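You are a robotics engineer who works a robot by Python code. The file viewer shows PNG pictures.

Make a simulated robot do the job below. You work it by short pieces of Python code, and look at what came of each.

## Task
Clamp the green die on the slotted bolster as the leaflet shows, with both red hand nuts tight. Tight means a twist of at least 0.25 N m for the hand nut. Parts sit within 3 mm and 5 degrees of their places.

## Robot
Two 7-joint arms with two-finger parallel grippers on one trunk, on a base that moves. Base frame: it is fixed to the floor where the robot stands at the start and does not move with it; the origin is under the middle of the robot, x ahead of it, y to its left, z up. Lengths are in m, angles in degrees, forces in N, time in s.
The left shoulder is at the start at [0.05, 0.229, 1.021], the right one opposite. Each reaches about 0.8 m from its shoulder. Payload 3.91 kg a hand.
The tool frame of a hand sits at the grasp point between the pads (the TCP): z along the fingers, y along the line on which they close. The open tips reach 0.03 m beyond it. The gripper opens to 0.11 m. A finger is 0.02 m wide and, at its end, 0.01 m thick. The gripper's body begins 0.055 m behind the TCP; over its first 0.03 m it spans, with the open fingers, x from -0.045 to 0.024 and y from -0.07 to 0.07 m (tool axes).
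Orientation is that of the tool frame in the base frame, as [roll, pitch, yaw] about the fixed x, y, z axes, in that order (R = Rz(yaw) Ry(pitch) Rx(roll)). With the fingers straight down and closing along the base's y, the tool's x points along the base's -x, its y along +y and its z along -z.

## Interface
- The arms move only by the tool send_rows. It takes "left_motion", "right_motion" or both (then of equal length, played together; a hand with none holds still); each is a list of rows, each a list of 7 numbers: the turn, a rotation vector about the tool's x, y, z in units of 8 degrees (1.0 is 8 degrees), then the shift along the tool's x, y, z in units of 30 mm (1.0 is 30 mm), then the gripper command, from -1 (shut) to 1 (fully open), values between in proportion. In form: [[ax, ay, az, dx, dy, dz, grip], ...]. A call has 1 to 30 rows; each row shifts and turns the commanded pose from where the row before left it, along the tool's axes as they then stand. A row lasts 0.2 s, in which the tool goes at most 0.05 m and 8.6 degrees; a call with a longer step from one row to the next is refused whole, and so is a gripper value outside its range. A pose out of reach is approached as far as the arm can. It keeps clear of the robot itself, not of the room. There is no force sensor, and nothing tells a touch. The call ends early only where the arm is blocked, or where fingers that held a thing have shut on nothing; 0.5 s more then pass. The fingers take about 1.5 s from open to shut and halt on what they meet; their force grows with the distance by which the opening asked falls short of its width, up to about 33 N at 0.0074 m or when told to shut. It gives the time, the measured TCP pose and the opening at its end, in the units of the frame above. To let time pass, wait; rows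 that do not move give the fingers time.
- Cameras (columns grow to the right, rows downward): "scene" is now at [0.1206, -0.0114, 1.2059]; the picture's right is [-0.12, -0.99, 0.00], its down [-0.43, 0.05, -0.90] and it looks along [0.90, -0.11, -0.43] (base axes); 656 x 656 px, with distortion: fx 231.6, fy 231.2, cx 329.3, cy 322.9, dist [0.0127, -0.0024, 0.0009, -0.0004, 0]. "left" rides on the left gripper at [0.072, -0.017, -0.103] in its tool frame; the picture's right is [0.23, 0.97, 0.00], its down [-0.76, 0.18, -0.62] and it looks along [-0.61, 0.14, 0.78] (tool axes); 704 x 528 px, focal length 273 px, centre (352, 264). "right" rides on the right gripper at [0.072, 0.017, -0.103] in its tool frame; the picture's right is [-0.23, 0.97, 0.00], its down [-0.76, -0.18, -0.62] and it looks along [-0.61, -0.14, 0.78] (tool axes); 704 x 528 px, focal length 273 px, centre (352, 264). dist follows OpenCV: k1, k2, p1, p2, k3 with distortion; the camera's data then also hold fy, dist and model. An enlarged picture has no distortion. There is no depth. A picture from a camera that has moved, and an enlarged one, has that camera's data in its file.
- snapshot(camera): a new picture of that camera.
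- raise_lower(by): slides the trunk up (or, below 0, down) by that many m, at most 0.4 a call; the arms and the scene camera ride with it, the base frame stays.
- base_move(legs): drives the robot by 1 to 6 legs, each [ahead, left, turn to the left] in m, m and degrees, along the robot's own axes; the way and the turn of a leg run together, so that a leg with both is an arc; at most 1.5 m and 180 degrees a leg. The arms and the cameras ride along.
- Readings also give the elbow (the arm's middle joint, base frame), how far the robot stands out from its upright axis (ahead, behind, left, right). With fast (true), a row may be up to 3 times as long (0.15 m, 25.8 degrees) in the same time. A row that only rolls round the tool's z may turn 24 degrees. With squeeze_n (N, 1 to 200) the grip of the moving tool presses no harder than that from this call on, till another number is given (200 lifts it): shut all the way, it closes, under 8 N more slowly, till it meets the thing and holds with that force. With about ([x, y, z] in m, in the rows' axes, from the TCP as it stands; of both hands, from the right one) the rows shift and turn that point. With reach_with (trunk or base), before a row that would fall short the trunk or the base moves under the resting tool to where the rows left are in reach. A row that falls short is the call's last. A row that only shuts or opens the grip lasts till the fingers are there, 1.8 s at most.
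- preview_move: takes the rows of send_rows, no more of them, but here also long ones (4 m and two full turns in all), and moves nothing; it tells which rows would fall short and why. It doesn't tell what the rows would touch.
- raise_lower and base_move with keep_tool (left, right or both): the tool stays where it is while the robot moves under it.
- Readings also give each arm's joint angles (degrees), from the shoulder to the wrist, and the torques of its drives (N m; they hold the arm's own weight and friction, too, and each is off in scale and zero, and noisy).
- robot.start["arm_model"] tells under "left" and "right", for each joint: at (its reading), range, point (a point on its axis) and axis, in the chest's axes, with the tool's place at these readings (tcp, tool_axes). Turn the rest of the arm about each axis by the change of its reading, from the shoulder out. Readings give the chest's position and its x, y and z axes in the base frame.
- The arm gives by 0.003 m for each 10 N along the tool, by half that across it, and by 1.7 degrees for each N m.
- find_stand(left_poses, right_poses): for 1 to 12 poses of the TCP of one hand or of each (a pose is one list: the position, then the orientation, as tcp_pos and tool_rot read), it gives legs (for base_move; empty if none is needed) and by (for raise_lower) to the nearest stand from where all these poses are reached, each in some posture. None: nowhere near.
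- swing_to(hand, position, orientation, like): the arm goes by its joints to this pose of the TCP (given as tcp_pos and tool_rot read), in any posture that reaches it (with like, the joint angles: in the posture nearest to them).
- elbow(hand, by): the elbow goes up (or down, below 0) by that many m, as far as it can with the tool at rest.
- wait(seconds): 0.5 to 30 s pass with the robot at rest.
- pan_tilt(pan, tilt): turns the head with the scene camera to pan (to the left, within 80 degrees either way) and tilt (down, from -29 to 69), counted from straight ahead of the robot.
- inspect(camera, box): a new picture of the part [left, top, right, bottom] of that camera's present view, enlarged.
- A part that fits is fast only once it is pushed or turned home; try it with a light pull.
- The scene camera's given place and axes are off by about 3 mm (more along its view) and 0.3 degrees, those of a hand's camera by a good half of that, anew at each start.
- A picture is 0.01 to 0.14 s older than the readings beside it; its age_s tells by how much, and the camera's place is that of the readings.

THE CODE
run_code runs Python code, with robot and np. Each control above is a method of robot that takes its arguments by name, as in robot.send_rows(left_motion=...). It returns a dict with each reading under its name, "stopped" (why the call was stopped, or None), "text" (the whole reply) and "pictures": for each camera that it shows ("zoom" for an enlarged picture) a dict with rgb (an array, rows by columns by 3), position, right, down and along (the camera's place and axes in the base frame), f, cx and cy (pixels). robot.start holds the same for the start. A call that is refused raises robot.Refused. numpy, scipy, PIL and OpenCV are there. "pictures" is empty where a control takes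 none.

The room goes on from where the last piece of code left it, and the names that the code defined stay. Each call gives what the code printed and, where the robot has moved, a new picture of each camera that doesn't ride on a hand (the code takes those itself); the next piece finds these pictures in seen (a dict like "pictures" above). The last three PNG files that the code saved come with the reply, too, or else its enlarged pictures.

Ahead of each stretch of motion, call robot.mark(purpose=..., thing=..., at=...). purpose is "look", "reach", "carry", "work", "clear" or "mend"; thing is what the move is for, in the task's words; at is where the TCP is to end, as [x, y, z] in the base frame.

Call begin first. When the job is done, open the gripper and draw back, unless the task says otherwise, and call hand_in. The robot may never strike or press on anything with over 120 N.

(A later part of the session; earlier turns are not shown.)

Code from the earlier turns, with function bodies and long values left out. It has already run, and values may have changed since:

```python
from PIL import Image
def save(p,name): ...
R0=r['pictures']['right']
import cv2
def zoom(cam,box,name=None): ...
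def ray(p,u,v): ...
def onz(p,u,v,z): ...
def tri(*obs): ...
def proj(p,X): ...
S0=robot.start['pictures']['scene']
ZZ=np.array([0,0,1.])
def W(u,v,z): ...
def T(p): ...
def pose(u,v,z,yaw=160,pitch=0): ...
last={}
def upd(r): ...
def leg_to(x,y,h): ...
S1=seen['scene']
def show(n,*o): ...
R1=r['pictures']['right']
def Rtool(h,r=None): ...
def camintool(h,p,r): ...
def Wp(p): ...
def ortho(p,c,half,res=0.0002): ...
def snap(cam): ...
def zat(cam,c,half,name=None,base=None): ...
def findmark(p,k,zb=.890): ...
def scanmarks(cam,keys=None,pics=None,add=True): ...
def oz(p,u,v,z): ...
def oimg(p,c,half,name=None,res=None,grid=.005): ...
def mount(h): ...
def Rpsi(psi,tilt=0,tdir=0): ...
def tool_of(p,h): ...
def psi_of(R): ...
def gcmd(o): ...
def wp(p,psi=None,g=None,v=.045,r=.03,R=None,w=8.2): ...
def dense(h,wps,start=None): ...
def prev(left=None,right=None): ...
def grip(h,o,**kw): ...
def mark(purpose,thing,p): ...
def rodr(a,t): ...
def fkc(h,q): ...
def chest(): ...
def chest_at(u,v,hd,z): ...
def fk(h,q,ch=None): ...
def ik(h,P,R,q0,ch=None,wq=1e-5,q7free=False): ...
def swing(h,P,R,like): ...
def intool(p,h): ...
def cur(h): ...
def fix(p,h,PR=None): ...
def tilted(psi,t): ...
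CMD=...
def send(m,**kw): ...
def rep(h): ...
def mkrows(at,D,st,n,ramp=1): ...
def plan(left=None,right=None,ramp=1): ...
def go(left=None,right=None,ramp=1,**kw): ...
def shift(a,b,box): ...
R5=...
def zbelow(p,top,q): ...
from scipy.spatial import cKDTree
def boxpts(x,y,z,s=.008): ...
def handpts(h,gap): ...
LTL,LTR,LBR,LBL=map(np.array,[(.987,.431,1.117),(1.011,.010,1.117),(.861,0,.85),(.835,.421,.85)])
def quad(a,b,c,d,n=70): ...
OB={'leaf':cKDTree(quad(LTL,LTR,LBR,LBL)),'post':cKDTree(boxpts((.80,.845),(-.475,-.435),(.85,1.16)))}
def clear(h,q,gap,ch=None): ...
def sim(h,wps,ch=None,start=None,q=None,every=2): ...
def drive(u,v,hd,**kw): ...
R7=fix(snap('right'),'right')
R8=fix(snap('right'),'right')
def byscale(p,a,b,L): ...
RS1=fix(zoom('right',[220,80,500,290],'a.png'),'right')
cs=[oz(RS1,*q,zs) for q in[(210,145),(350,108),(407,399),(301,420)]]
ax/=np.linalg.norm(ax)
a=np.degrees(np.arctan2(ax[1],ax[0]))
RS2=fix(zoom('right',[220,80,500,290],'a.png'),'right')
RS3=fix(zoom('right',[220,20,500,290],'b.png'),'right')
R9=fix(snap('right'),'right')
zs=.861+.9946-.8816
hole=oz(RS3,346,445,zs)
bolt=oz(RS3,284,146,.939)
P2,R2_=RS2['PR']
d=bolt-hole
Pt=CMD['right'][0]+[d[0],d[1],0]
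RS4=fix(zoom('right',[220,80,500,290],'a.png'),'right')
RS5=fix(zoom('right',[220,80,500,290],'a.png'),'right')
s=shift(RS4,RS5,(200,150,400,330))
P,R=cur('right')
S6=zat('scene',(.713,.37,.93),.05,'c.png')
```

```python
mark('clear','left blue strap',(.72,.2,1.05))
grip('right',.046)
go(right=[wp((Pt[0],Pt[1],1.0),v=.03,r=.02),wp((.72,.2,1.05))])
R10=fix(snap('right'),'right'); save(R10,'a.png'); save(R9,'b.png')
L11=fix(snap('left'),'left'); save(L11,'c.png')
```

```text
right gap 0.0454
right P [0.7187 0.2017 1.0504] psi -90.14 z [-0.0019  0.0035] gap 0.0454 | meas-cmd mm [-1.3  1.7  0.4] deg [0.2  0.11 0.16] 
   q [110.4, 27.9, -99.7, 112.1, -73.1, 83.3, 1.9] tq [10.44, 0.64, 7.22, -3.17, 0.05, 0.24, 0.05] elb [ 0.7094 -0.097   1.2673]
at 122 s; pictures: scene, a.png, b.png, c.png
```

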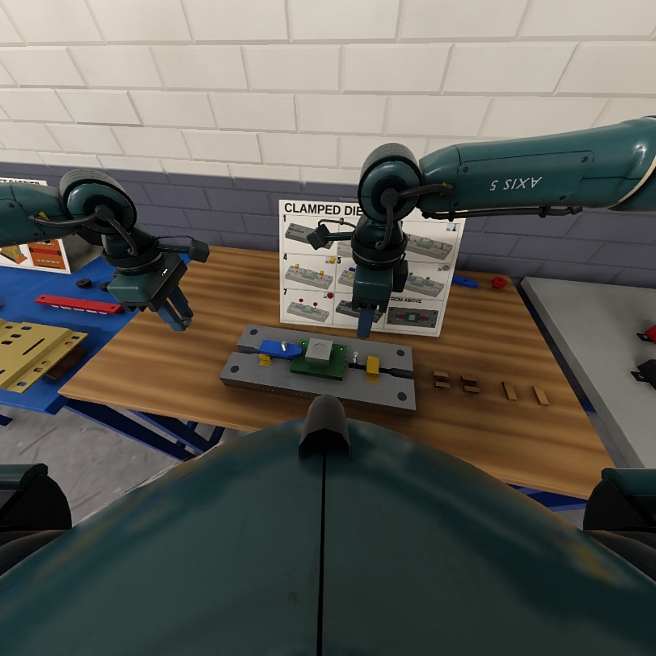

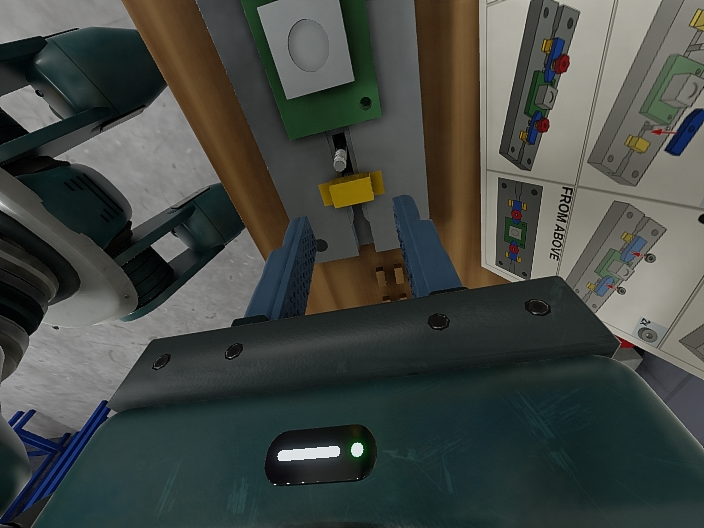

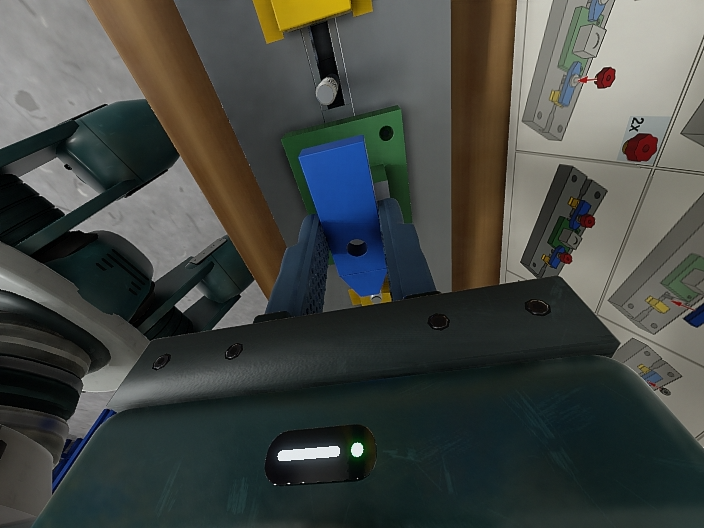

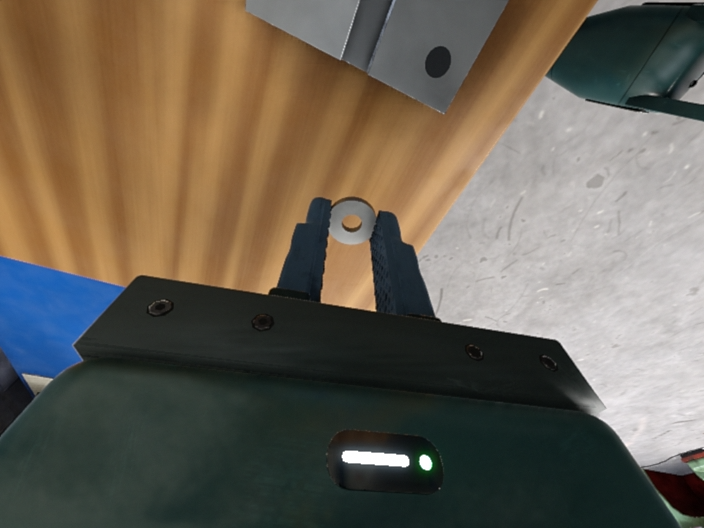

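```python
def inrobot(p,u,v,hd):
    Rr=rodr([0,0,1],np.radians(hd)); q=dict(p); q.update(position=Rr.T@(T(p['position'])-[u,v,0]),**{k:Rr.T@T(p[k]) for k in('right','down','along')}); return q
r5=inrobot(R5,.274,.25,.1); r9=inrobot(R9,.335,.2,10); r10=inrobot(R10,.335,.2,10)
for n,o in dict(screw=[(r5,56,358),(r10,126,302)],vent=[(r5,48,256),(r10,92,193),(r9,115,266)],plate=[(r5,147,237),(r10,189,196),(r9,209,250)],rod=[(r10,106,117),(r9,133,186),(r5,55,158)],
   pelv=[(r5,76,255),(r10,132,212),(r9,154,272)],cover=[(r5,68,358),(r10,137,298)],shin=[(r5,177,292),(r10,222,248),(r9,231,297)],waist=[(r10,80,270),(r9,110,352)]).items():
    X,e=tri(*o); print(n,X,np.round(e,3))
S2=snap('scene')
print('nb table',oz(R1,172,88,.85),oz(R1,0,137,.85),oz(S1,597,417,.85))
show('nb corner',(R1,166,88),(S1,606,413),(S0,545,406),(R0,212,184))
show('wall',(S1,519,176),(S2,545,206))
print('wall line');
for z in(.9,1.0,1.05,1.1,1.15): print(z,oz(S1,519,176,z),oz(S0,430,237,z))
zoom('right',[0,130,280,340],'a.png'); A=zoom('scene',[420,180,656,416],'b.png')
Image.fromarray(S0['rgb']).crop((380,340,600,600)).resize((660,780),Image.BICUBIC).save('c.png')
```

```text
screw [-0.0507 -0.1479  0.8501] [0.001 0.001]
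vent [ 0.0247 -0.0008  0.803 ] [0.014 0.003 0.012]
plate [ 0.0246 -0.0804  0.6525] [0.001 0.001 0.002]
rod [0.0262 0.0769 0.6855] [0.001 0.003 0.003]
pelv [-0.033  -0.0515  0.727 ] [0.001 0.    0.001]
cover [-0.0191 -0.145   0.856 ] [0. 0.]
shin [ 0.0157 -0.194   0.6782] [0.006 0.004 0.009]
waist [ 0.0066 -0.0629  0.8919] [0.001 0.001]
nb table [ 0.5668 -0.3004  0.85  ] [ 0.5621 -0.6648  0.85  ] [ 0.556  -0.2817  0.85  ]
nb corner [ 0.5644 -0.3151  0.8449] [1.6 3.1 4.4 2.2]
wall [0.5022 0.1731 1.2954] [8.3 8.3]
wall line
0.9 [ 1.865  -0.8066  0.9   ] [ 3.7532 -0.5642  0.9   ]
1.0 [ 1.5138 -0.5559  1.    ] [ 2.5646 -0.3698  1.    ]
1.05 [ 1.3382 -0.4305  1.05  ] [ 1.9703 -0.2726  1.05  ]
1.1 [ 1.1626 -0.3051  1.1   ] [ 1.376  -0.1754  1.1   ]
1.15 [ 0.987  -0.1798  1.15  ] [ 0.7817 -0.0781  1.15  ]
at 122 s; pictures: a.png, b.png, c.png
```

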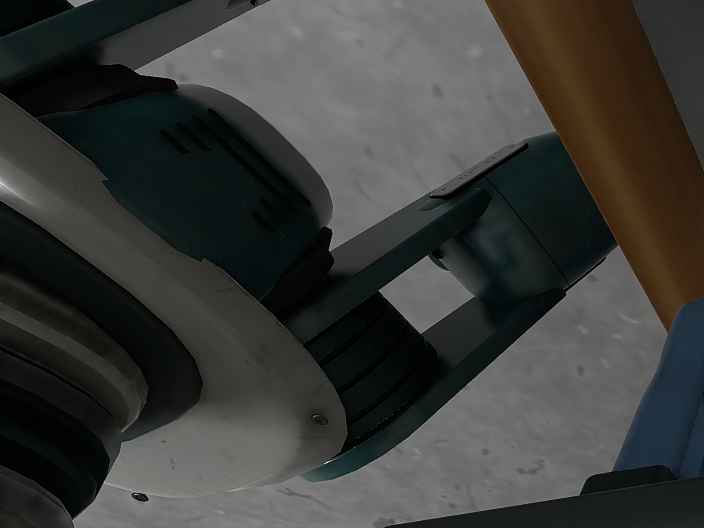

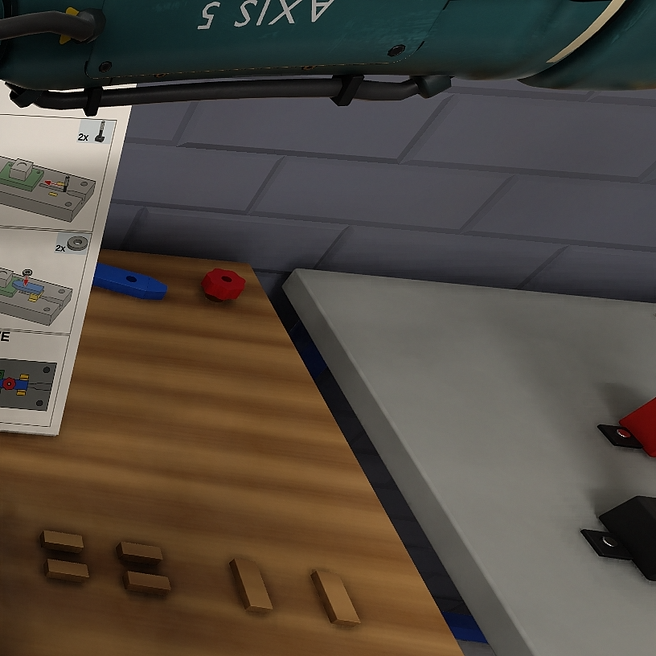

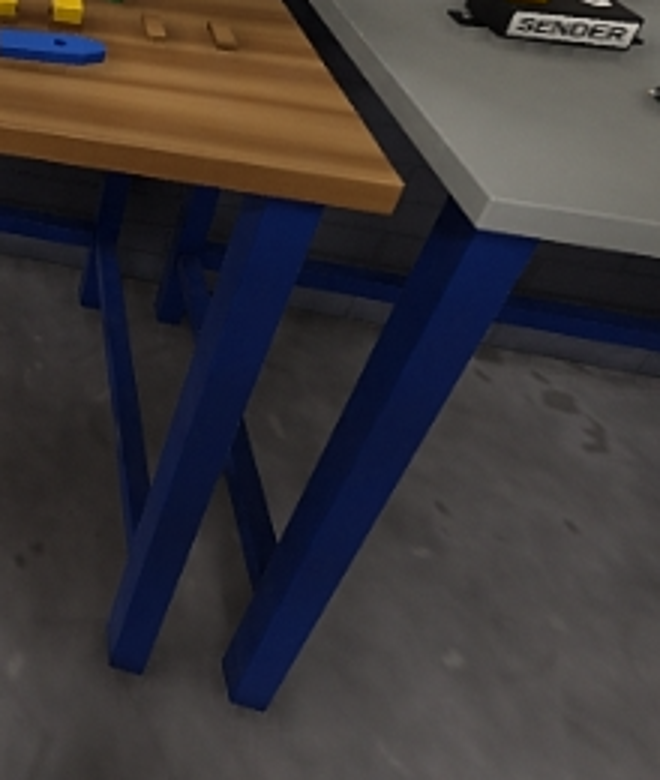

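```python
def wallimg(p,u,vr=(.15,-.45),zr=(1.2,.6),res=.002):
    vv,zz=np.meshgrid(np.arange(vr[0],vr[1],-res),np.arange(zr[0],zr[1],-res)); X=Wp(np.stack([0*vv+u,vv,zz],-1).reshape(-1,3)); q=proj(p,X).reshape(*vv.shape,2).astype(np.float32)
    return cv2.remap(p['rgb'],q[...,0],q[...,1],cv2.INTER_LINEAR)
for p,col,r0,r1 in[(S0,425,220,250),(S1,470,160,190),(S2,150,160,200)]:
    g=p['rgb'][r0:r1,col-2:col+3].astype(float).mean((1,2)); mid=(g[:5].mean()+g[-5:].mean())/2; i=np.argmax(g<mid); y=r0+i-(mid-g[i])/(g[i-1]-g[i])
    o,d=ray(p,col,y); o=T(o);d=T(d); print(y,[round((o+d*(u-o[0])/d[0])[2],4) for u in(1.18,1.22,1.26,1.3)])
ims=[np.vstack([wallimg(p,u) for p in(S0,S1,R7)]) for u in(1.19,1.22,1.25,1.28)]
im=np.hstack(ims).astype(float); Image.fromarray((255*(im/255)**.6).astype('uint8')).save('a.png')
```

```text
242.79059139784945 [np.float64(1.0939), np.float64(1.0897), np.float64(1.0855), np.float64(1.0812)]
176.12620817843867 [np.float64(1.0953), np.float64(1.084), np.float64(1.0726), np.float64(1.0612)]
171.0065967016492 [np.float64(1.0965), np.float64(1.0842), np.float64(1.0719), np.float64(1.0596)]
at 122 s; pictures: a.png
```

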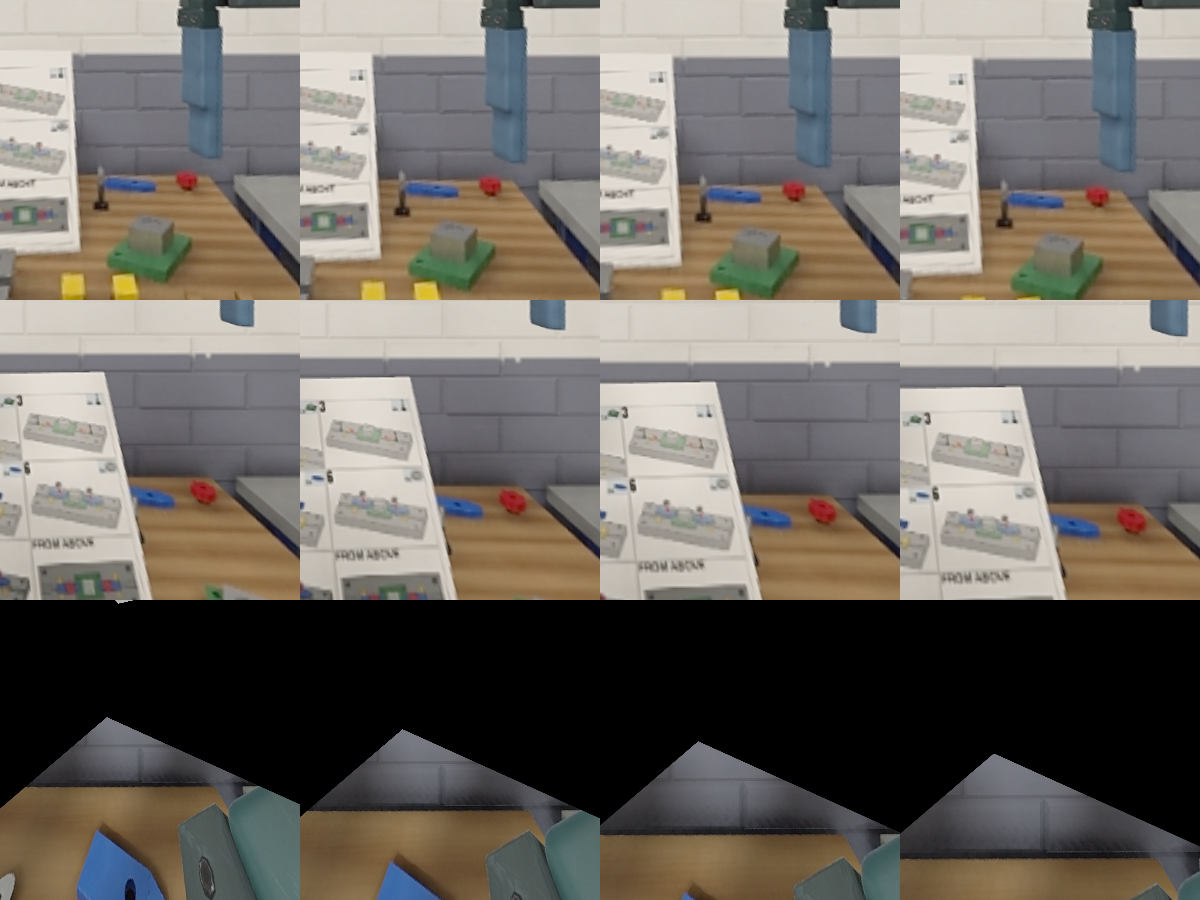

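```python
# wedge behind the leaflet (conservative: up to its top), wall
OB['leaf']=cKDTree(np.vstack([quad(LTL,LTR,LBR,LBL),quad(np.array([1.005,.085,1.11]),np.array([.99,.35,1.11]),np.array([1.018,.35,.85]),np.array([1.033,.09,.85]),40),quad(np.array([1.005,.085,1.11]),np.array([1.005,.085,1.11]),np.array([.86,.083,.85]),np.array([1.033,.09,.85]),40)]))
def handpts(h,gap):
    s=1 if h=='right' else -1
    return dict(body=np.vstack([boxpts((-.024,.024),(-.07,.07),(-.075,-.055)),boxpts((-.026,.026),(-.072,.072),(-.118,-.075)),boxpts((-.046,-.025),(-.03,.03),(-.12,-.06))]),
      cam=boxpts((.06,.11),(s*.02-.02,s*.02+.02),(-.142,-.093)),
      fing=np.vstack([boxpts((-.0125,.0085),(k*gap/2,k*(gap/2+.01)),(.008,.03)) for k in(1,-1)]+[boxpts((-.013,.011),(k*gap/2,k*(gap/2+.016)),(-.055,.012)) for k in(1,-1)]))
def clear(h,q,gap,ch=None):
    P,R,pts,_=fk(h,q,ch); out={}
    parts={k:(P+v@R.T,0) for k,v in handpts(h,gap).items()}
    parts['wrist']=(np.linspace(P-R[:,2]*.13,pts[5],6),.045); parts['fore']=(np.linspace(pts[5],pts[3],25),np.linspace(.045,.06,25)); parts['upper']=(np.linspace(pts[3],pts[1],15),.065)
    def best(d): k=min(d,key=d.get); return '%s %.3f'%(k,d[k])
    for o,t in OB.items(): out[o]=best({k:float((t.query(v)[0]-r).min()) for k,(v,r) in parts.items()})
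    out['table']=best({k:float((v[:,2]-r).min()-.85) for k,(v,r) in parts.items() if k!='fing'})
    out['wall']=best({k:float((1.188-v[:,0]-r).min()) for k,(v,r) in parts.items()})
    out['tip']=round(float(parts['fing'][0][:,2].min()),4)
    return out
def gp(pt,R,zt=.022,x=-.002): return np.array(pt)-R@np.array([x,0,zt])
cases=[('strap',(1.106,-.101,.861),Rpsi(-107.6,28,72.4)),('strapP',(.71,.195,.916),Rpsi(90,28,270)),('wash',(1.099,.0214,.859),Rpsi(-120,35,60)),('wash',(1.099,.0214,.859),Rpsi(-110,35,70)),('wash',(1.099,.0214,.859),Rpsi(-110,25,70)),('nut1',(1.103,-.207,.87),Rpsi(-30)),('nut1',(1.103,-.207,.87),Rpsi(0)),
 ('nut2',(1.105,.145,.87),Rpsi(-110,55,70)),('nut2',(1.105,.145,.87),Rpsi(-102,55,78)),('nut2',(1.105,.145,.87),Rpsi(-102,48,78))]
for st in[(.42,.11,25),(.42,.07,25)]:
  ch=chest_at(*st,1.172); print(st)
  for n,pt,R in cases:
    q,e=ik('right',gp(pt,R),R,[90,45,-105,60,-50,70,-80],ch,q7free=True); print(' ',n,np.round(q),round(e,4),clear('right',q,.05,ch))
```

```text
(0.42, 0.11, 25)
  strap [  86.   67. -109.   63.  -53.   54.  -66.] 0.0 {'leaf': 'body 0.141', 'post': 'upper 0.101', 'table': 'body 0.063', 'wall': 'body 0.019', 'tip': 0.849}
  strapP [  88.    8. -101.  105.  -80.  104. -147.] 0.0 {'leaf': 'upper 0.092', 'post': 'upper 0.355', 'table': 'body 0.118', 'wall': 'upper 0.271', 'tip': 0.904}
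  wash [  86.   62. -110.   79.  -68.   34.  -31.] 0.0 {'leaf': 'body 0.052', 'post': 'upper 0.120', 'table': 'body 0.051', 'wall': 'body 0.040', 'tip': 0.8464}
  wash [  85.   60. -110.   73.  -56.   40.  -51.] 0.0 {'leaf': 'fing 0.058', 'post': 'upper 0.129', 'table': 'body 0.051', 'wall': 'body 0.031', 'tip': 0.8464}
  wash [  87.   56. -108.   71.  -68.   49.  -40.] 0.0 {'leaf': 'body 0.052', 'post': 'upper 0.149', 'table': 'body 0.065', 'wall': 'body 0.026', 'tip': 0.8473}
  nut1 [  88.   64. -108.   54.  -79.   74. -136.] 0.0 {'leaf': 'cam 0.135', 'post': 'upper 0.114', 'table': 'body 0.097', 'wall': 'body 0.028', 'tip': 0.862}
  nut1 [  88.   64. -108.   54.  -79.   74. -166.] 0.0 {'leaf': 'cam 0.176', 'post': 'upper 0.114', 'table': 'body 0.097', 'wall': 'body 0.041', 'tip': 0.862}
  nut2 [  81.   50. -110.   71.  -22.   22.  -77.] 0.0 {'leaf': 'body 0.001', 'post': 'upper 0.176', 'table': 'body 0.031', 'wall': 'body 0.034', 'tip': 0.8568}
  nut2 [  80.   48. -110.   63.  -17.   33.  -87.] 0.0 {'leaf': 'body 0.001', 'post': 'upper 0.189', 'table': 'body 0.031', 'wall': 'body 0.025', 'tip': 0.8568}
  nut2 [  82.   47. -109.   64.  -33.   35.  -71.] 0.0 {'leaf': 'body 0.001', 'post': 'upper 0.195', 'table': 'body 0.042', 'wall': 'body 0.023', 'tip': 0.8568}
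(0.42, 0.07, 25)
  strap [  86.   64. -109.   66.  -56.   52.  -60.] 0.0 {'leaf': 'body 0.141', 'post': 'upper 0.073', 'table': 'body 0.063', 'wall': 'body 0.019', 'tip': 0.849}
  strapP [  88.    1. -100.   95.  -79.  105. -150.] 0.0 {'leaf': 'upper 0.104', 'post': 'upper 0.327', 'table': 'body 0.118', 'wall': 'upper 0.285', 'tip': 0.904}
  wash [  86.   57. -109.   78.  -73.   33.  -24.] 0.0 {'leaf': 'body 0.052', 'post': 'upper 0.103', 'table': 'body 0.051', 'wall': 'body 0.040', 'tip': 0.8464}
  wash [  85.   56. -109.   73.  -59.   38.  -45.] 0.0 {'leaf': 'fing 0.058', 'post': 'upper 0.111', 'table': 'body 0.051', 'wall': 'body 0.031', 'tip': 0.8464}
  wash [  86.   51. -108.   70.  -70.   48.  -35.] 0.0 {'leaf': 'body 0.052', 'post': 'upper 0.132', 'table': 'body 0.065', 'wall': 'body 0.026', 'tip': 0.8473}
  nut1 [  89.   61. -107.   58.  -80.   74. -130.] 0.0 {'leaf': 'cam 0.135', 'post': 'upper 0.085', 'table': 'body 0.097', 'wall': 'body 0.028', 'tip': 0.862}
  nut1 [  89.   62. -107.   58.  -80.   74. -160.] 0.0 {'leaf': 'cam 0.176', 'post': 'upper 0.084', 'table': 'body 0.097', 'wall': 'body 0.041', 'tip': 0.862}
  nut2 [  81.   45. -110.   69.  -26.   20.  -71.] 0.0 {'leaf': 'body 0.001', 'post': 'upper 0.163', 'table': 'body 0.031', 'wall': 'body 0.034', 'tip': 0.8568}
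  nut2 [  80.   43. -109.   61.  -19.   31.  -83.] 0.0 {'leaf': 'body 0.001', 'post': 'upper 0.176', 'table': 'body 0.031', 'wall': 'body 0.025', 'tip': 0.8568}
  nut2 [  82.   41. -108.   61.  -35.   33.  -67.] 0.0 {'leaf': 'body 0.001', 'post': 'upper 0.184', 'table': 'body 0.042', 'wall': 'body 0.023', 'tip': 0.8568}
at 122 s; pictures: none, as the robot has not moved
```

```python
def onplane(p,q,X0,n):
    o,d=ray(p,*q); o=T(o);d=T(d); n=np.array(n); return o+d*((np.array(X0)-o)@n)/(d@n)
for p,qs in[(R7,[(319,71),(290,37),(259,0)]),(R8,[(309,65),(280,33),(251,0)])]:
    for q in qs: print(onplane(p,q,(1.031,.091,.85),(-.048,1,0)))
im=R7['rgb'][:250,50:450].astype(float); Image.fromarray((255*(im/255)**.7).astype('uint8')).resize((960,600),Image.BICUBIC).save('a.png')
```

```text
[1.0312 0.091  0.8518]
[1.0188 0.0904 0.9001]
[1.0097 0.09   0.9364]
[1.0322 0.0911 0.8523]
[1.0233 0.0906 0.8853]
[1.0171 0.0903 0.9096]
at 122 s; pictures: a.png
```

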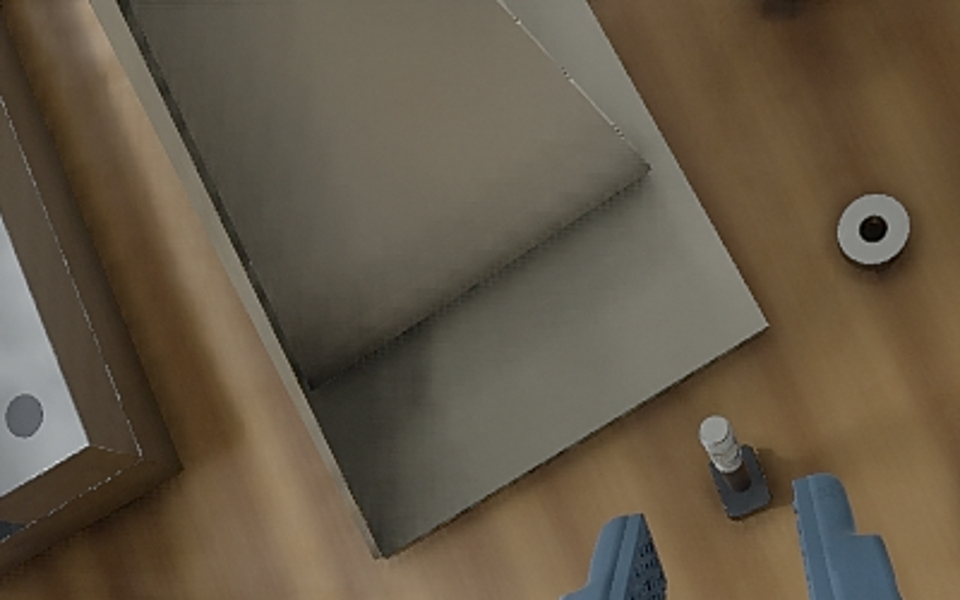

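```python
WT,WB,WF=np.array([.979,.087,1.064]),np.array([1.033,.09,.85]),np.array([.86,.082,.85]); dv=np.array([-.015,.26,0])
OB['leaf']=cKDTree(np.vstack([quad(LTL,LTR,LBR,LBL),quad(WT,WT+dv,WB+dv,WB,60),quad(WT,WT,WF,WB,50)]))
Rs=Rpsi(-107.6,28,72.4); Ps=gp((1.106,-.101,.8635),Rs)
mark('reach','far blue strap',Ps)
drive(.415,.11,25)
path=[wp((.88,-.02,1.10),R=Rpsi(-98,8,72),r=.08),wp(Ps-Rs[:,2]*.055+ZZ*.01,R=Rs,g=.048)]
sim('right',path+[wp(Ps,R=Rs)],every=1);
```

```text
stopped in leg 1: the robot was blocked (the scanner: something stands in the base's way); the commanded pose is now the measured one robot [0.3976 0.1263 0.    ] 22.2 chest [0.3972 0.1247 1.1735]
right P [0.771  0.2088 1.0504] psi -78.19 z [-0.0022  0.0011] gap 0.0454 | meas-cmd mm [0. 0. 0.] deg [0. 0. 0.] 
   q [110.4, 27.7, -99.7, 111.9, -73.1, 83.4, 1.9] tq [10.59, 0.22, 7.36, -2.75, 0.07, 0.15, 0.04] elb [ 0.8223 -0.0868  1.2697]
left P [0.6684 0.5355 1.0198] psi 111.88 z [-0.0015 -0.0002] gap 0.0243 | meas-cmd mm [0. 0. 0.] deg [0. 0. 0.] 
   q [114.0, 62.6, -111.6, 114.9, -80.1, 85.5, -40.3] tq [9.77, -2.31, 5.28, -1.13, 0.08, -0.05, 0.02] elb [0.3923 0.6605 1.2306]
0 [0.771  0.2088 1.0504] [ 110.   28. -100.  112.  -73.   83.    2.] e0.0000 {'leaf': 'fing 0.121', 'post': 'upper 0.300', 'table': 'body 0.255', 'wall': 'upper 0.298', 'tip': 1.0204}
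1 [0.7895 0.17   1.0588] [ 112.   36. -100.  116.  -73.   84.    1.] e0.0000 {'leaf': 'fing 0.111', 'post': 'upper 0.255', 'table': 'upper 0.259', 'wall': 'upper 0.304', 'tip': 1.0284}
2 [0.808  0.1313 1.0672] [ 113.   45. -100.  118.  -74.   86.   -1.] e0.0000 {'leaf': 'fing 0.102', 'post': 'upper 0.210', 'table': 'upper 0.259', 'wall': 'body 0.307', 'tip': 1.0363}
3 [0.8264 0.0925 1.0756] [ 114.   53. -100.  120.  -74.   88.   -5.] e0.0000 {'leaf': 'fing 0.092', 'post': 'upper 0.169', 'table': 'upper 0.259', 'wall': 'body 0.290', 'tip': 1.0443}
4 [0.8449 0.0537 1.084 ] [115.  61. -99. 119. -74.  90.  -8.] e0.0000 {'leaf': 'fing 0.082', 'post': 'upper 0.135', 'table': 'upper 0.259', 'wall': 'body 0.272', 'tip': 1.0523}
5 [0.865  0.0175 1.0887] [115.  67. -99. 117. -75.  91. -13.] e0.0000 {'leaf': 'fing 0.068', 'post': 'upper 0.112', 'table': 'upper 0.259', 'wall': 'body 0.252', 'tip': 1.0566}
6 [ 0.8889 -0.0128  1.0845] [ 115.   72. -100.  114.  -76.   91.  -17.] e0.0000 {'leaf': 'fing 0.048', 'post': 'upper 0.098', 'table': 'upper 0.259', 'wall': 'body 0.228', 'tip': 1.0522}
7 [ 0.9167 -0.0372  1.0716] [ 113.   75. -101.  109.  -77.   88.  -24.] e0.0000 {'leaf': 'fing 0.039', 'post': 'upper 0.091', 'table': 'upper 0.259', 'wall': 'body 0.200', 'tip': 1.0389}
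8 [ 0.9482 -0.056   1.0502] [ 111.   76. -103.  103.  -78.   83.  -31.] e0.0000 {'leaf': 'fing 0.049', 'post': 'upper 0.087', 'table': 'body 0.246', 'wall': 'body 0.170', 'tip': 1.0173}
9 [ 0.9807 -0.0731  1.0264] [ 108.   76. -106.   95.  -76.   77.  -38.] e0.0000 {'leaf': 'cam 0.033', 'post': 'upper 0.086', 'table': 'body 0.219', 'wall': 'body 0.138', 'tip': 0.9934}
10 [ 1.0132 -0.0903  1.0027] [ 105.   74. -108.   86.  -72.   72.  -45.] e0.0000 {'leaf': 'cam 0.037', 'post': 'upper 0.087', 'table': 'body 0.192', 'wall': 'body 0.107', 'tip': 0.9697}
11 [ 1.0457 -0.1074  0.9789] [ 102.   71. -110.   75.  -66.   67.  -54.] e0.0000 {'leaf': 'cam 0.075', 'post': 'upper 0.092', 'table': 'body 0.165', 'wall': 'body 0.075', 'tip': 0.9461}
12 [ 1.0779 -0.1243  0.955 ] [  97.   66. -112.   62.  -56.   65.  -64.] e0.0000 {'leaf': 'cam 0.119', 'post': 'upper 0.105', 'table': 'body 0.138', 'wall': 'body 0.044', 'tip': 0.9225}
13 [ 1.0976 -0.1254  0.9236] [  92.   61. -114.   52.  -48.   62.  -72.] e0.0000 {'leaf': 'body 0.140', 'post': 'upper 0.123', 'table': 'body 0.105', 'wall': 'body 0.025', 'tip': 0.8912}
14 [ 1.1034 -0.1092  0.8839] [  87.   56. -116.   48.  -42.   58.  -75.] e0.0000 {'leaf': 'body 0.140', 'post': 'upper 0.143', 'table': 'body 0.065', 'wall': 'body 0.019', 'tip': 0.8515}
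at 127 s; pictures: scene
```

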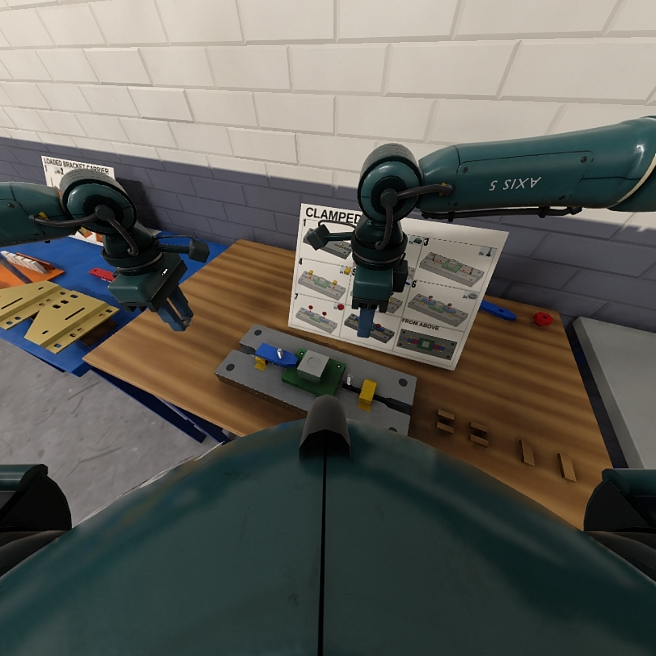

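```python
path=[wp((.85,-.08,1.04),R=Rpsi(-98,10,72),r=.08),wp(Ps-Rs[:,2]*.04+ZZ*.005,R=Rs,g=.048,v=.04)]
sim('right',path,every=2); prev(right=path+[wp(Ps,R=Rs)])
go(right=path)
R11=fix(snap('right'),'right'); save(R11,'a.png'); RS1=fix(zoom('right',[220,80,500,290],'b.png'),'right'); print(clear('right',last['right_joint angles'],.048))
```

```text
0 [0.771  0.2088 1.0504] [ 110.   28. -100.  112.  -73.   83.    2.] e0.0000 {'leaf': 'fing 0.121', 'post': 'upper 0.300', 'table': 'body 0.255', 'wall': 'upper 0.298', 'tip': 1.0204}
2 [0.7941 0.1245 1.0474] [ 111.   47. -101.  123.  -76.   83.    0.] e0.0000 {'leaf': 'fing 0.104', 'post': 'upper 0.202', 'table': 'body 0.250', 'wall': 'upper 0.317', 'tip': 1.0164}
4 [0.8171 0.0403 1.0444] [ 112.   66. -102.  128.  -79.   85.   -7.] e0.0000 {'leaf': 'fing 0.088', 'post': 'upper 0.113', 'table': 'body 0.245', 'wall': 'body 0.301', 'tip': 1.0125}
6 [ 0.8437 -0.0394  1.0391] [ 113.   83. -103.  126.  -81.   88.  -19.] e0.0000 {'leaf': 'fing 0.073', 'post': 'upper 0.086', 'table': 'body 0.238', 'wall': 'body 0.274', 'tip': 1.0066}
8 [ 0.8922 -0.0844  1.0199] [ 109.   88. -104.  116.  -82.   83.  -30.] e0.0000 {'leaf': 'cam 0.070', 'post': 'upper 0.091', 'table': 'body 0.216', 'wall': 'body 0.226', 'tip': 0.987}
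10 [ 0.959  -0.1007  0.989 ] [ 105.   83. -107.  100.  -78.   73.  -41.] e0.0000 {'leaf': 'cam 0.042', 'post': 'upper 0.084', 'table': 'body 0.181', 'wall': 'body 0.160', 'tip': 0.9559}
12 [ 1.0284 -0.1139  0.9566] [ 100.   74. -111.   80.  -67.   64.  -54.] e0.0000 {'leaf': 'cam 0.075', 'post': 'upper 0.085', 'table': 'body 0.144', 'wall': 'body 0.093', 'tip': 0.9236}
14 [ 1.0977 -0.1271  0.9242] [  92.   61. -114.   52.  -47.   62.  -72.] e0.0000 {'leaf': 'body 0.142', 'post': 'upper 0.123', 'table': 'body 0.106', 'wall': 'body 0.025', 'tip': 0.8918}
rows 16
every row is in reach
right P [ 1.0989 -0.1271  0.9253] psi -107.53 z [0.138 0.447] gap 0.0486 | meas-cmd mm [ 1.2 -0.1  1.2] deg [-0.04  0.23  0.07] 
   q [88.8, 60.9, -107.1, 51.1, -51.5, 64.3, -71.1] tq [11.42, 0.83, 6.34, -1.67, 0.38, -0.02, 0.11] elb [ 0.7824 -0.2506  1.1618]
{'leaf': 'body 0.142', 'post': 'upper 0.122', 'table': 'body 0.107', 'wall': 'body 0.024', 'tip': 0.8928}
at 130 s; pictures: scene, a.png, b.png
```

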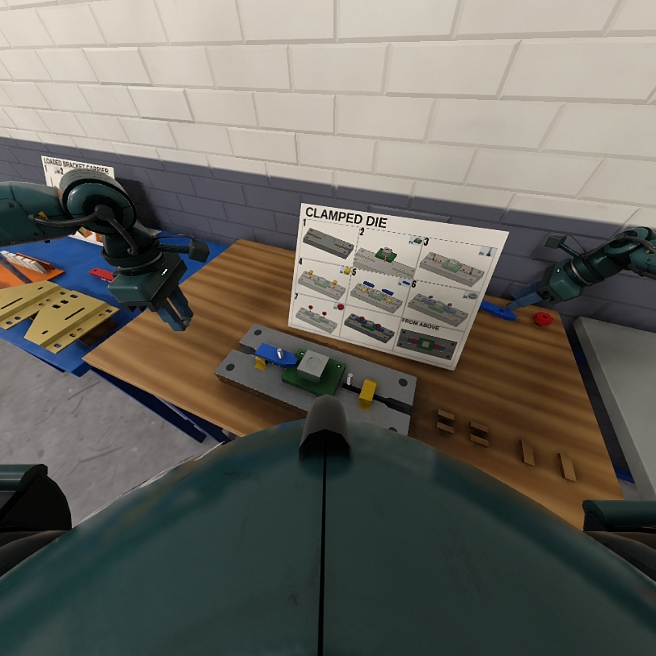

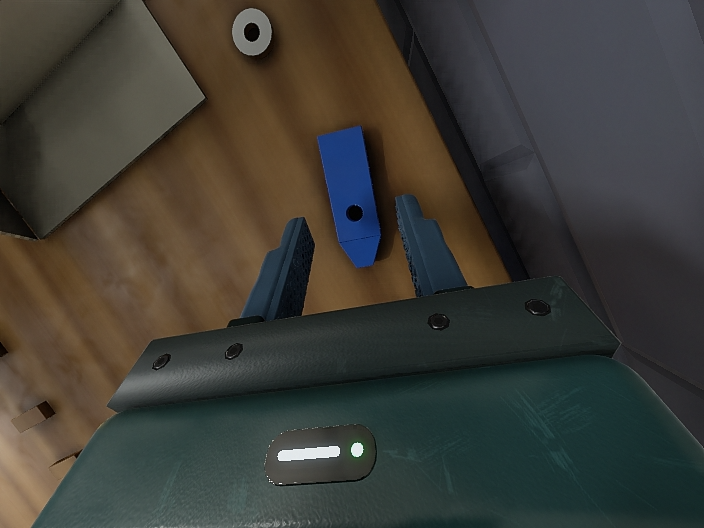

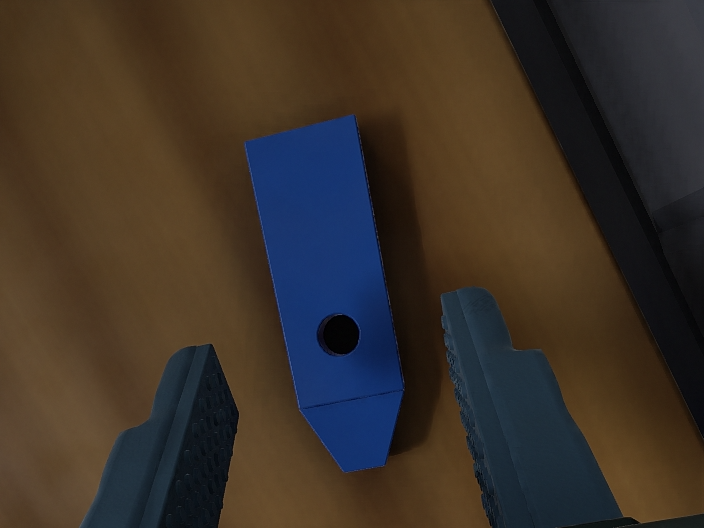

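```python
print(byscale(RS1,(245,143),(354,115),.03),byscale(RS1,(299,409),(402,390),.03))
zs=.861
cs=[oz(RS1,*q,zs) for q in[(245,143),(354,115),(402,390),(299,409)]]; hole=oz(RS1,338.5,334,zs); print(np.array(cs),hole,np.linalg.norm(cs[0]-cs[3]))
ax=(cs[2]+cs[3]-cs[0]-cs[1]); ax/=np.linalg.norm(ax); a=np.degrees(np.arctan2(ax[1],ax[0])); print(a)
Rs=Rpsi(a,28,a+180); g0=hole-ax*.0115-[.0008,0,0]; g0[2]=.8632; Ps=gp(g0,Rs)
go(right=[wp(Ps,R=Rs,g=.044,v=.012)])
RS2=fix(zoom('right',[220,80,500,290],'a.png'),'right')
```

```text
(array([ 1.1044, -0.0538,  0.8559]), array([ 1.1331, -0.0628,  0.8559])) (array([ 1.0817, -0.1233,  0.8553]), array([ 1.1102, -0.1326,  0.8553]))
[[ 1.1049 -0.0555  0.861 ]
 [ 1.1327 -0.0642  0.861 ]
 [ 1.1105 -0.1321  0.861 ]
 [ 1.0828 -0.1231  0.861 ]] [ 1.1025 -0.1105  0.861 ] 0.07115446703245908
-108.09937913430875
right P [ 1.1038 -0.1067  0.8848] psi -108.04 z [0.1429 0.4468] gap 0.0459 | meas-cmd mm [1.2 1.  1.3] deg [0.03 0.16 0.06] 
   q [82.9, 56.7, -106.1, 47.8, -49.6, 59.8, -72.2] tq [10.74, 2.59, 6.16, -1.89, 0.37, 0.0, 0.09] elb [ 0.7939 -0.2299  1.1431]
at 131 s; pictures: scene, a.png
```

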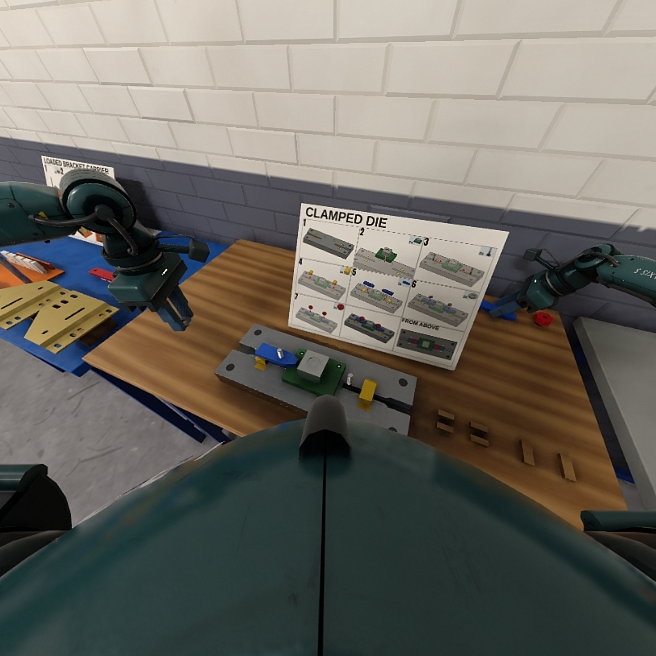

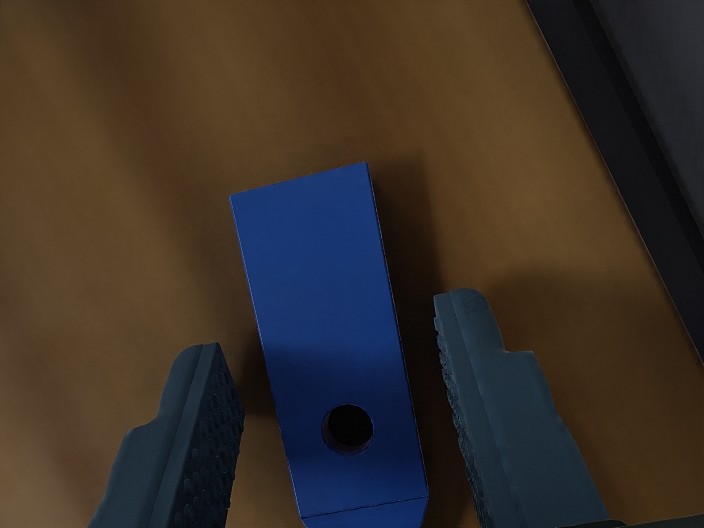

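```python
A_,B_=byscale(RS2,(230,197),(303,518),.0713); C_,D_=byscale(RS2,(366,162),(427,496),.0713); print(A_,C_,np.linalg.norm(A_-C_))
ztop=(A_[2]+C_[2])/2; P,R=RS2['PR']; tip=(P+R@[-.0122,0,.03])[2]; print('tip above table',tip-(ztop-.012))
dzz=-max(0,min(.003,tip-(ztop-.012)-.002))
if dzz<-.0007: go(right=[wp(Ps+[0,0,dzz],v=.003)])
Ps=CMD['right'][0].copy()
grip('right',0); Pg,Rg=rep('right')
RS2=fix(zoom('right',[220,80,500,290],'a.png'),'right')
Rp=Rpsi(90,28,270); 
path=[wp(Ps+[-.015,-.005,.06],v=.015,r=.025),wp((.87,-.10,1.0),v=.03,r=.06),wp((.77,.0,1.01),R=Rpsi(-50,28,130),v=.03,r=.05),wp((.72,.10,1.01),R=Rpsi(20,28,200),v=.03,r=.05),wp((.709,.205,1.0),R=Rp,v=.03)]
sim('right',path,every=2);
```

```text
[ 1.1053 -0.0555  0.86  ] [ 1.1332 -0.0643  0.8603] 0.02932627881456449
tip above table 0.004457149220725931
right P [ 1.1045 -0.1081  0.8817] psi -108.08 z [0.1442 0.4461] gap 0.0459 | meas-cmd mm [ 1.9 -0.4  0.6] deg [-0.01  0.1   0.02] 
   q [82.5, 56.6, -105.9, 47.4, -49.4, 59.7, -72.6] tq [11.31, 1.41, 6.2, -2.1, 0.42, 0.08, 0.07] elb [ 0.7946 -0.2294  1.1426]
right gap 0.0297
right P [ 1.1044 -0.1074  0.8818] psi -108.05 z [0.144  0.4461] gap 0.0297 | meas-cmd mm [1.8 0.2 0.7] deg [-0.02  0.1   0.05] 
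   q [82.5, 56.6, -105.9, 47.5, -49.5, 59.7, -72.5] tq [11.08, 2.59, 6.0, -2.48, 0.4, -0.04, 0.03] elb [ 0.7946 -0.2294  1.1426]
0 [ 1.1026 -0.1077  0.8811] [  82.   57. -106.   48.  -50.   59.  -72.] e0.0000 {'leaf': 'body 0.139', 'post': 'upper 0.139', 'table': 'body 0.062', 'wall': 'body 0.020', 'tip': 0.8487}
2 [ 1.0954 -0.1101  0.91  ] [  86.   61. -104.   54.  -54.   61.  -68.] e0.0000 {'leaf': 'body 0.129', 'post': 'upper 0.123', 'table': 'body 0.091', 'wall': 'body 0.027', 'tip': 0.8776}
4 [ 1.0845 -0.1118  0.9352] [  89.   65. -103.   60.  -58.   63.  -64.] e0.0000 {'leaf': 'body 0.120', 'post': 'upper 0.108', 'table': 'body 0.117', 'wall': 'body 0.038', 'tip': 0.9029}
6 [ 1.0346 -0.1096  0.9555] [  92.   75. -101.   79.  -65.   62.  -54.] e0.0000 {'leaf': 'cam 0.084', 'post': 'upper 0.083', 'table': 'body 0.137', 'wall': 'body 0.088', 'tip': 0.9231}
8 [ 0.9771 -0.1062  0.971 ] [  94.   85. -100.   96.  -71.   62.  -45.] e0.0000 {'leaf': 'cam 0.065', 'post': 'fore 0.084', 'table': 'body 0.152', 'wall': 'body 0.146', 'tip': 0.9387}
10 [ 0.9196 -0.1027  0.9865] [ 95.  94. -98. 110. -75.  64. -38.] e0.0000 {'leaf': 'cam 0.081', 'post': 'fore 0.096', 'table': 'body 0.168', 'wall': 'body 0.203', 'tip': 0.9542}
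12 [ 0.8693 -0.0881  0.998 ] [ 96. 100. -97. 122. -76.  66. -34.] e0.0000 {'leaf': 'fing 0.084', 'post': 'fore 0.116', 'table': 'body 0.179', 'wall': 'body 0.253', 'tip': 0.9657}
14 [ 0.8382 -0.0674  1.003 ] [ 96.  98. -96. 124. -71.  70. -46.] e0.0000 {'leaf': 'fing 0.090', 'post': 'fore 0.118', 'table': 'body 0.184', 'wall': 'body 0.277', 'tip': 0.9707}
16 [ 0.8099 -0.0399  1.006 ] [ 96.  94. -96. 126. -67.  74. -56.] e0.0000 {'leaf': 'body 0.094', 'post': 'upper 0.109', 'table': 'body 0.187', 'wall': 'body 0.286', 'tip': 0.9737}
18 [ 0.7833 -0.0108  1.0084] [ 96.  88. -96. 128. -65.  77. -63.] e0.0000 {'leaf': 'body 0.092', 'post': 'upper 0.090', 'table': 'body 0.190', 'wall': 'body 0.302', 'tip': 0.9761}
20 [0.7648 0.0146 1.0096] [ 96.  79. -95. 128. -63.  80. -72.] e0.0000 {'leaf': 'body 0.108', 'post': 'upper 0.081', 'table': 'body 0.191', 'wall': 'wrist 0.310', 'tip': 0.9772}
22 [0.7517 0.0369 1.01  ] [ 96.  71. -95. 126. -61.  83. -80.] e0.0000 {'leaf': 'body 0.122', 'post': 'upper 0.092', 'table': 'body 0.191', 'wall': 'wrist 0.310', 'tip': 0.9776}
24 [0.74   0.0601 1.01  ] [ 95.  61. -95. 124. -60.  87. -88.] e0.0000 {'leaf': 'body 0.132', 'post': 'upper 0.124', 'table': 'body 0.191', 'wall': 'wrist 0.315', 'tip': 0.9776}
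26 [0.73   0.0839 1.0095] [ 95.  51. -95. 122. -60.  91. -97.] e0.0000 {'leaf': 'body 0.141', 'post': 'upper 0.169', 'table': 'body 0.191', 'wall': 'upper 0.314', 'tip': 0.9772}
28 [0.7224 0.108  1.0085] [  95.   42.  -95.  118.  -61.   95. -106.] e0.0000 {'leaf': 'body 0.143', 'post': 'upper 0.218', 'table': 'body 0.190', 'wall': 'upper 0.296', 'tip': 0.9761}
30 [0.7173 0.1317 1.0068] [  94.   32.  -95.  115.  -62.   99. -116.] e0.0000 {'leaf': 'body 0.143', 'post': 'upper 0.266', 'table': 'body 0.188', 'wall': 'upper 0.286', 'tip': 0.9745}
32 [0.7141 0.156  1.0047] [  94.   24.  -95.  111.  -65.  103. -127.] e0.0000 {'leaf': 'upper 0.134', 'post': 'upper 0.311', 'table': 'body 0.186', 'wall': 'upper 0.284', 'tip': 0.9723}
34 [0.7116 0.1805 1.0023] [  94.   16.  -94.  107.  -69.  107. -139.] e0.0000 {'leaf': 'upper 0.127', 'post': 'upper 0.342', 'table': 'body 0.184', 'wall': 'upper 0.288', 'tip': 0.97}
36 [0.709 0.205 1.   ] [  93.    9.  -94.  105.  -75.  110. -151.] e0.0000 {'leaf': 'upper 0.131', 'post': 'upper 0.363', 'table': 'body 0.181', 'wall': 'upper 0.296', 'tip': 0.9676}
at 133 s; pictures: scene, a.png
```

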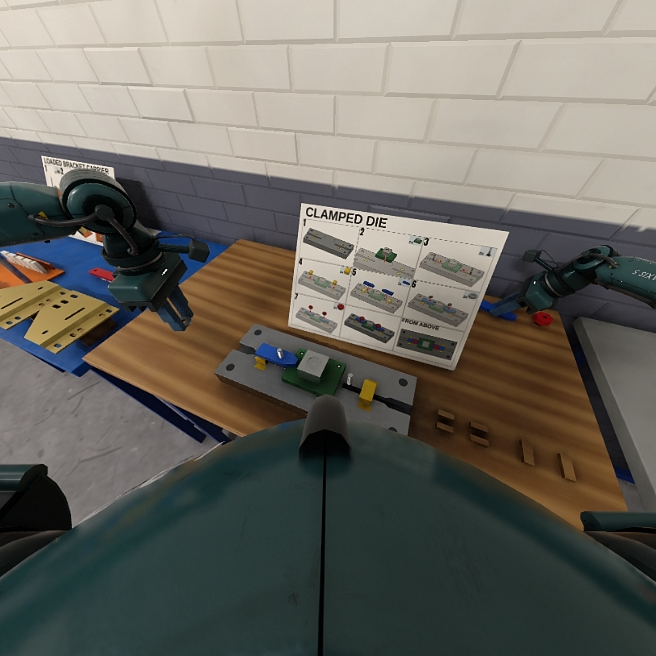

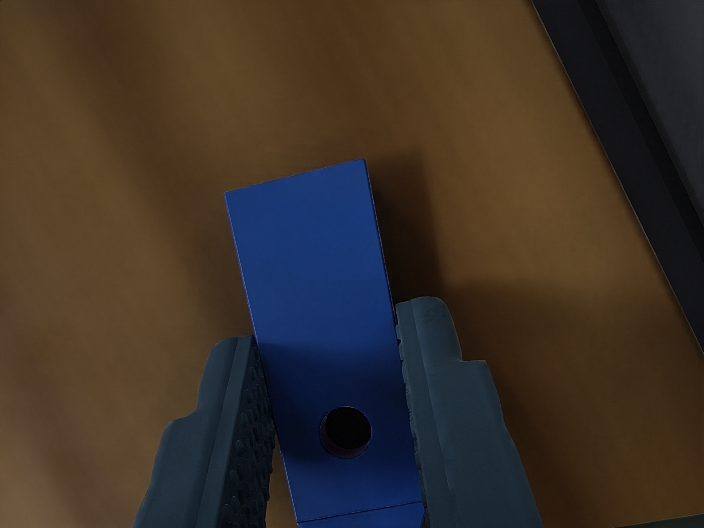

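```python
mark('carry','right blue strap',(.709,.205,.937))
go(right=[wp(Ps+[0,0,.04],v=.012,r=.02),wp((1.0,-.105,.965),v=.03)],ramp=2)
RS3=fix(zoom('right',[220,80,500,290],'a.png'),'right'); s=shift(RS2,RS3,(290,380,400,520)); s2=shift(RS2,RS3,(215,150,390,260)); print(s,s2)
path=[wp((.87,-.10,1.0),v=.04,r=.06),wp((.77,.0,1.01),R=Rpsi(-50,28,130),v=.03,r=.05,w=8.4),wp((.72,.10,1.01),R=Rpsi(20,28,200),v=.03,r=.05,w=8.4),wp((.709,.205,.992),R=Rp,v=.03,w=8.4)]
m=plan(right=path,ramp=2); print(len(m['right_motion'])); t=robot.preview_move(**m)['text']; print(t)
if abs(s[0])+abs(s[1])<=3 and 'every row' in t:
    send(m); rep('right')
    RS3=fix(zoom('right',[220,80,500,290],'a.png'),'right'); R9=fix(snap('right'),'right'); save(R9,'b.png')
```

```text
right P [ 1.0012 -0.1051  0.9652] psi -108.15 z [0.1454 0.4442] gap 0.0297 | meas-cmd mm [ 1.2 -0.1  0.2] deg [-0.12  0.05 -0.05] 
   q [98.4, 80.5, -106.8, 89.4, -67.9, 61.4, -48.0] tq [8.45, -2.61, 9.59, -1.04, 0.64, -0.13, 0.01] elb [ 0.7106 -0.3222  1.178 ]
(2, 8, 0.5759726762771606) (0, 0, 0.9317975640296936)
29
every row is in reach
at 135 s; pictures: scene, a.png
```

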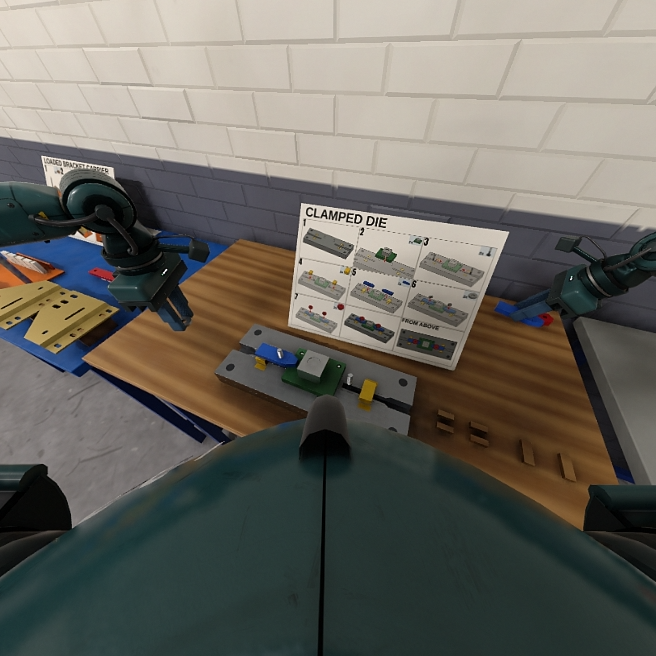

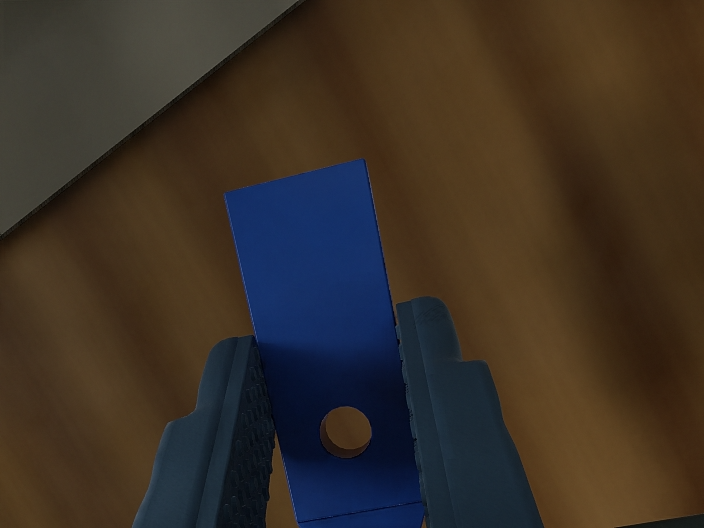

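```python
send(m); rep('right')
RS3=fix(zoom('right',[220,80,500,290],'a.png'),'right'); R9=fix(snap('right'),'right'); save(R9,'b.png'); RH=fix(zoom('right',[298,208,416,296],'c.png'),'right')
```

```text
right P [0.7104 0.2045 0.992 ] psi 90.06 z [ 0.0002 -0.4707] gap 0.0297 | meas-cmd mm [ 1.4 -0.5  0. ] deg [-0.08  0.02  0.06] 
   q [101.7, 7.9, -103.6, 104.4, -69.4, 101.1, -154.4] tq [11.0, 1.7, 7.65, -1.13, 0.34, 0.64, 0.06] elb [0.8197 0.0241 1.2329]
at 142 s; pictures: scene, a.png, b.png, c.png
```

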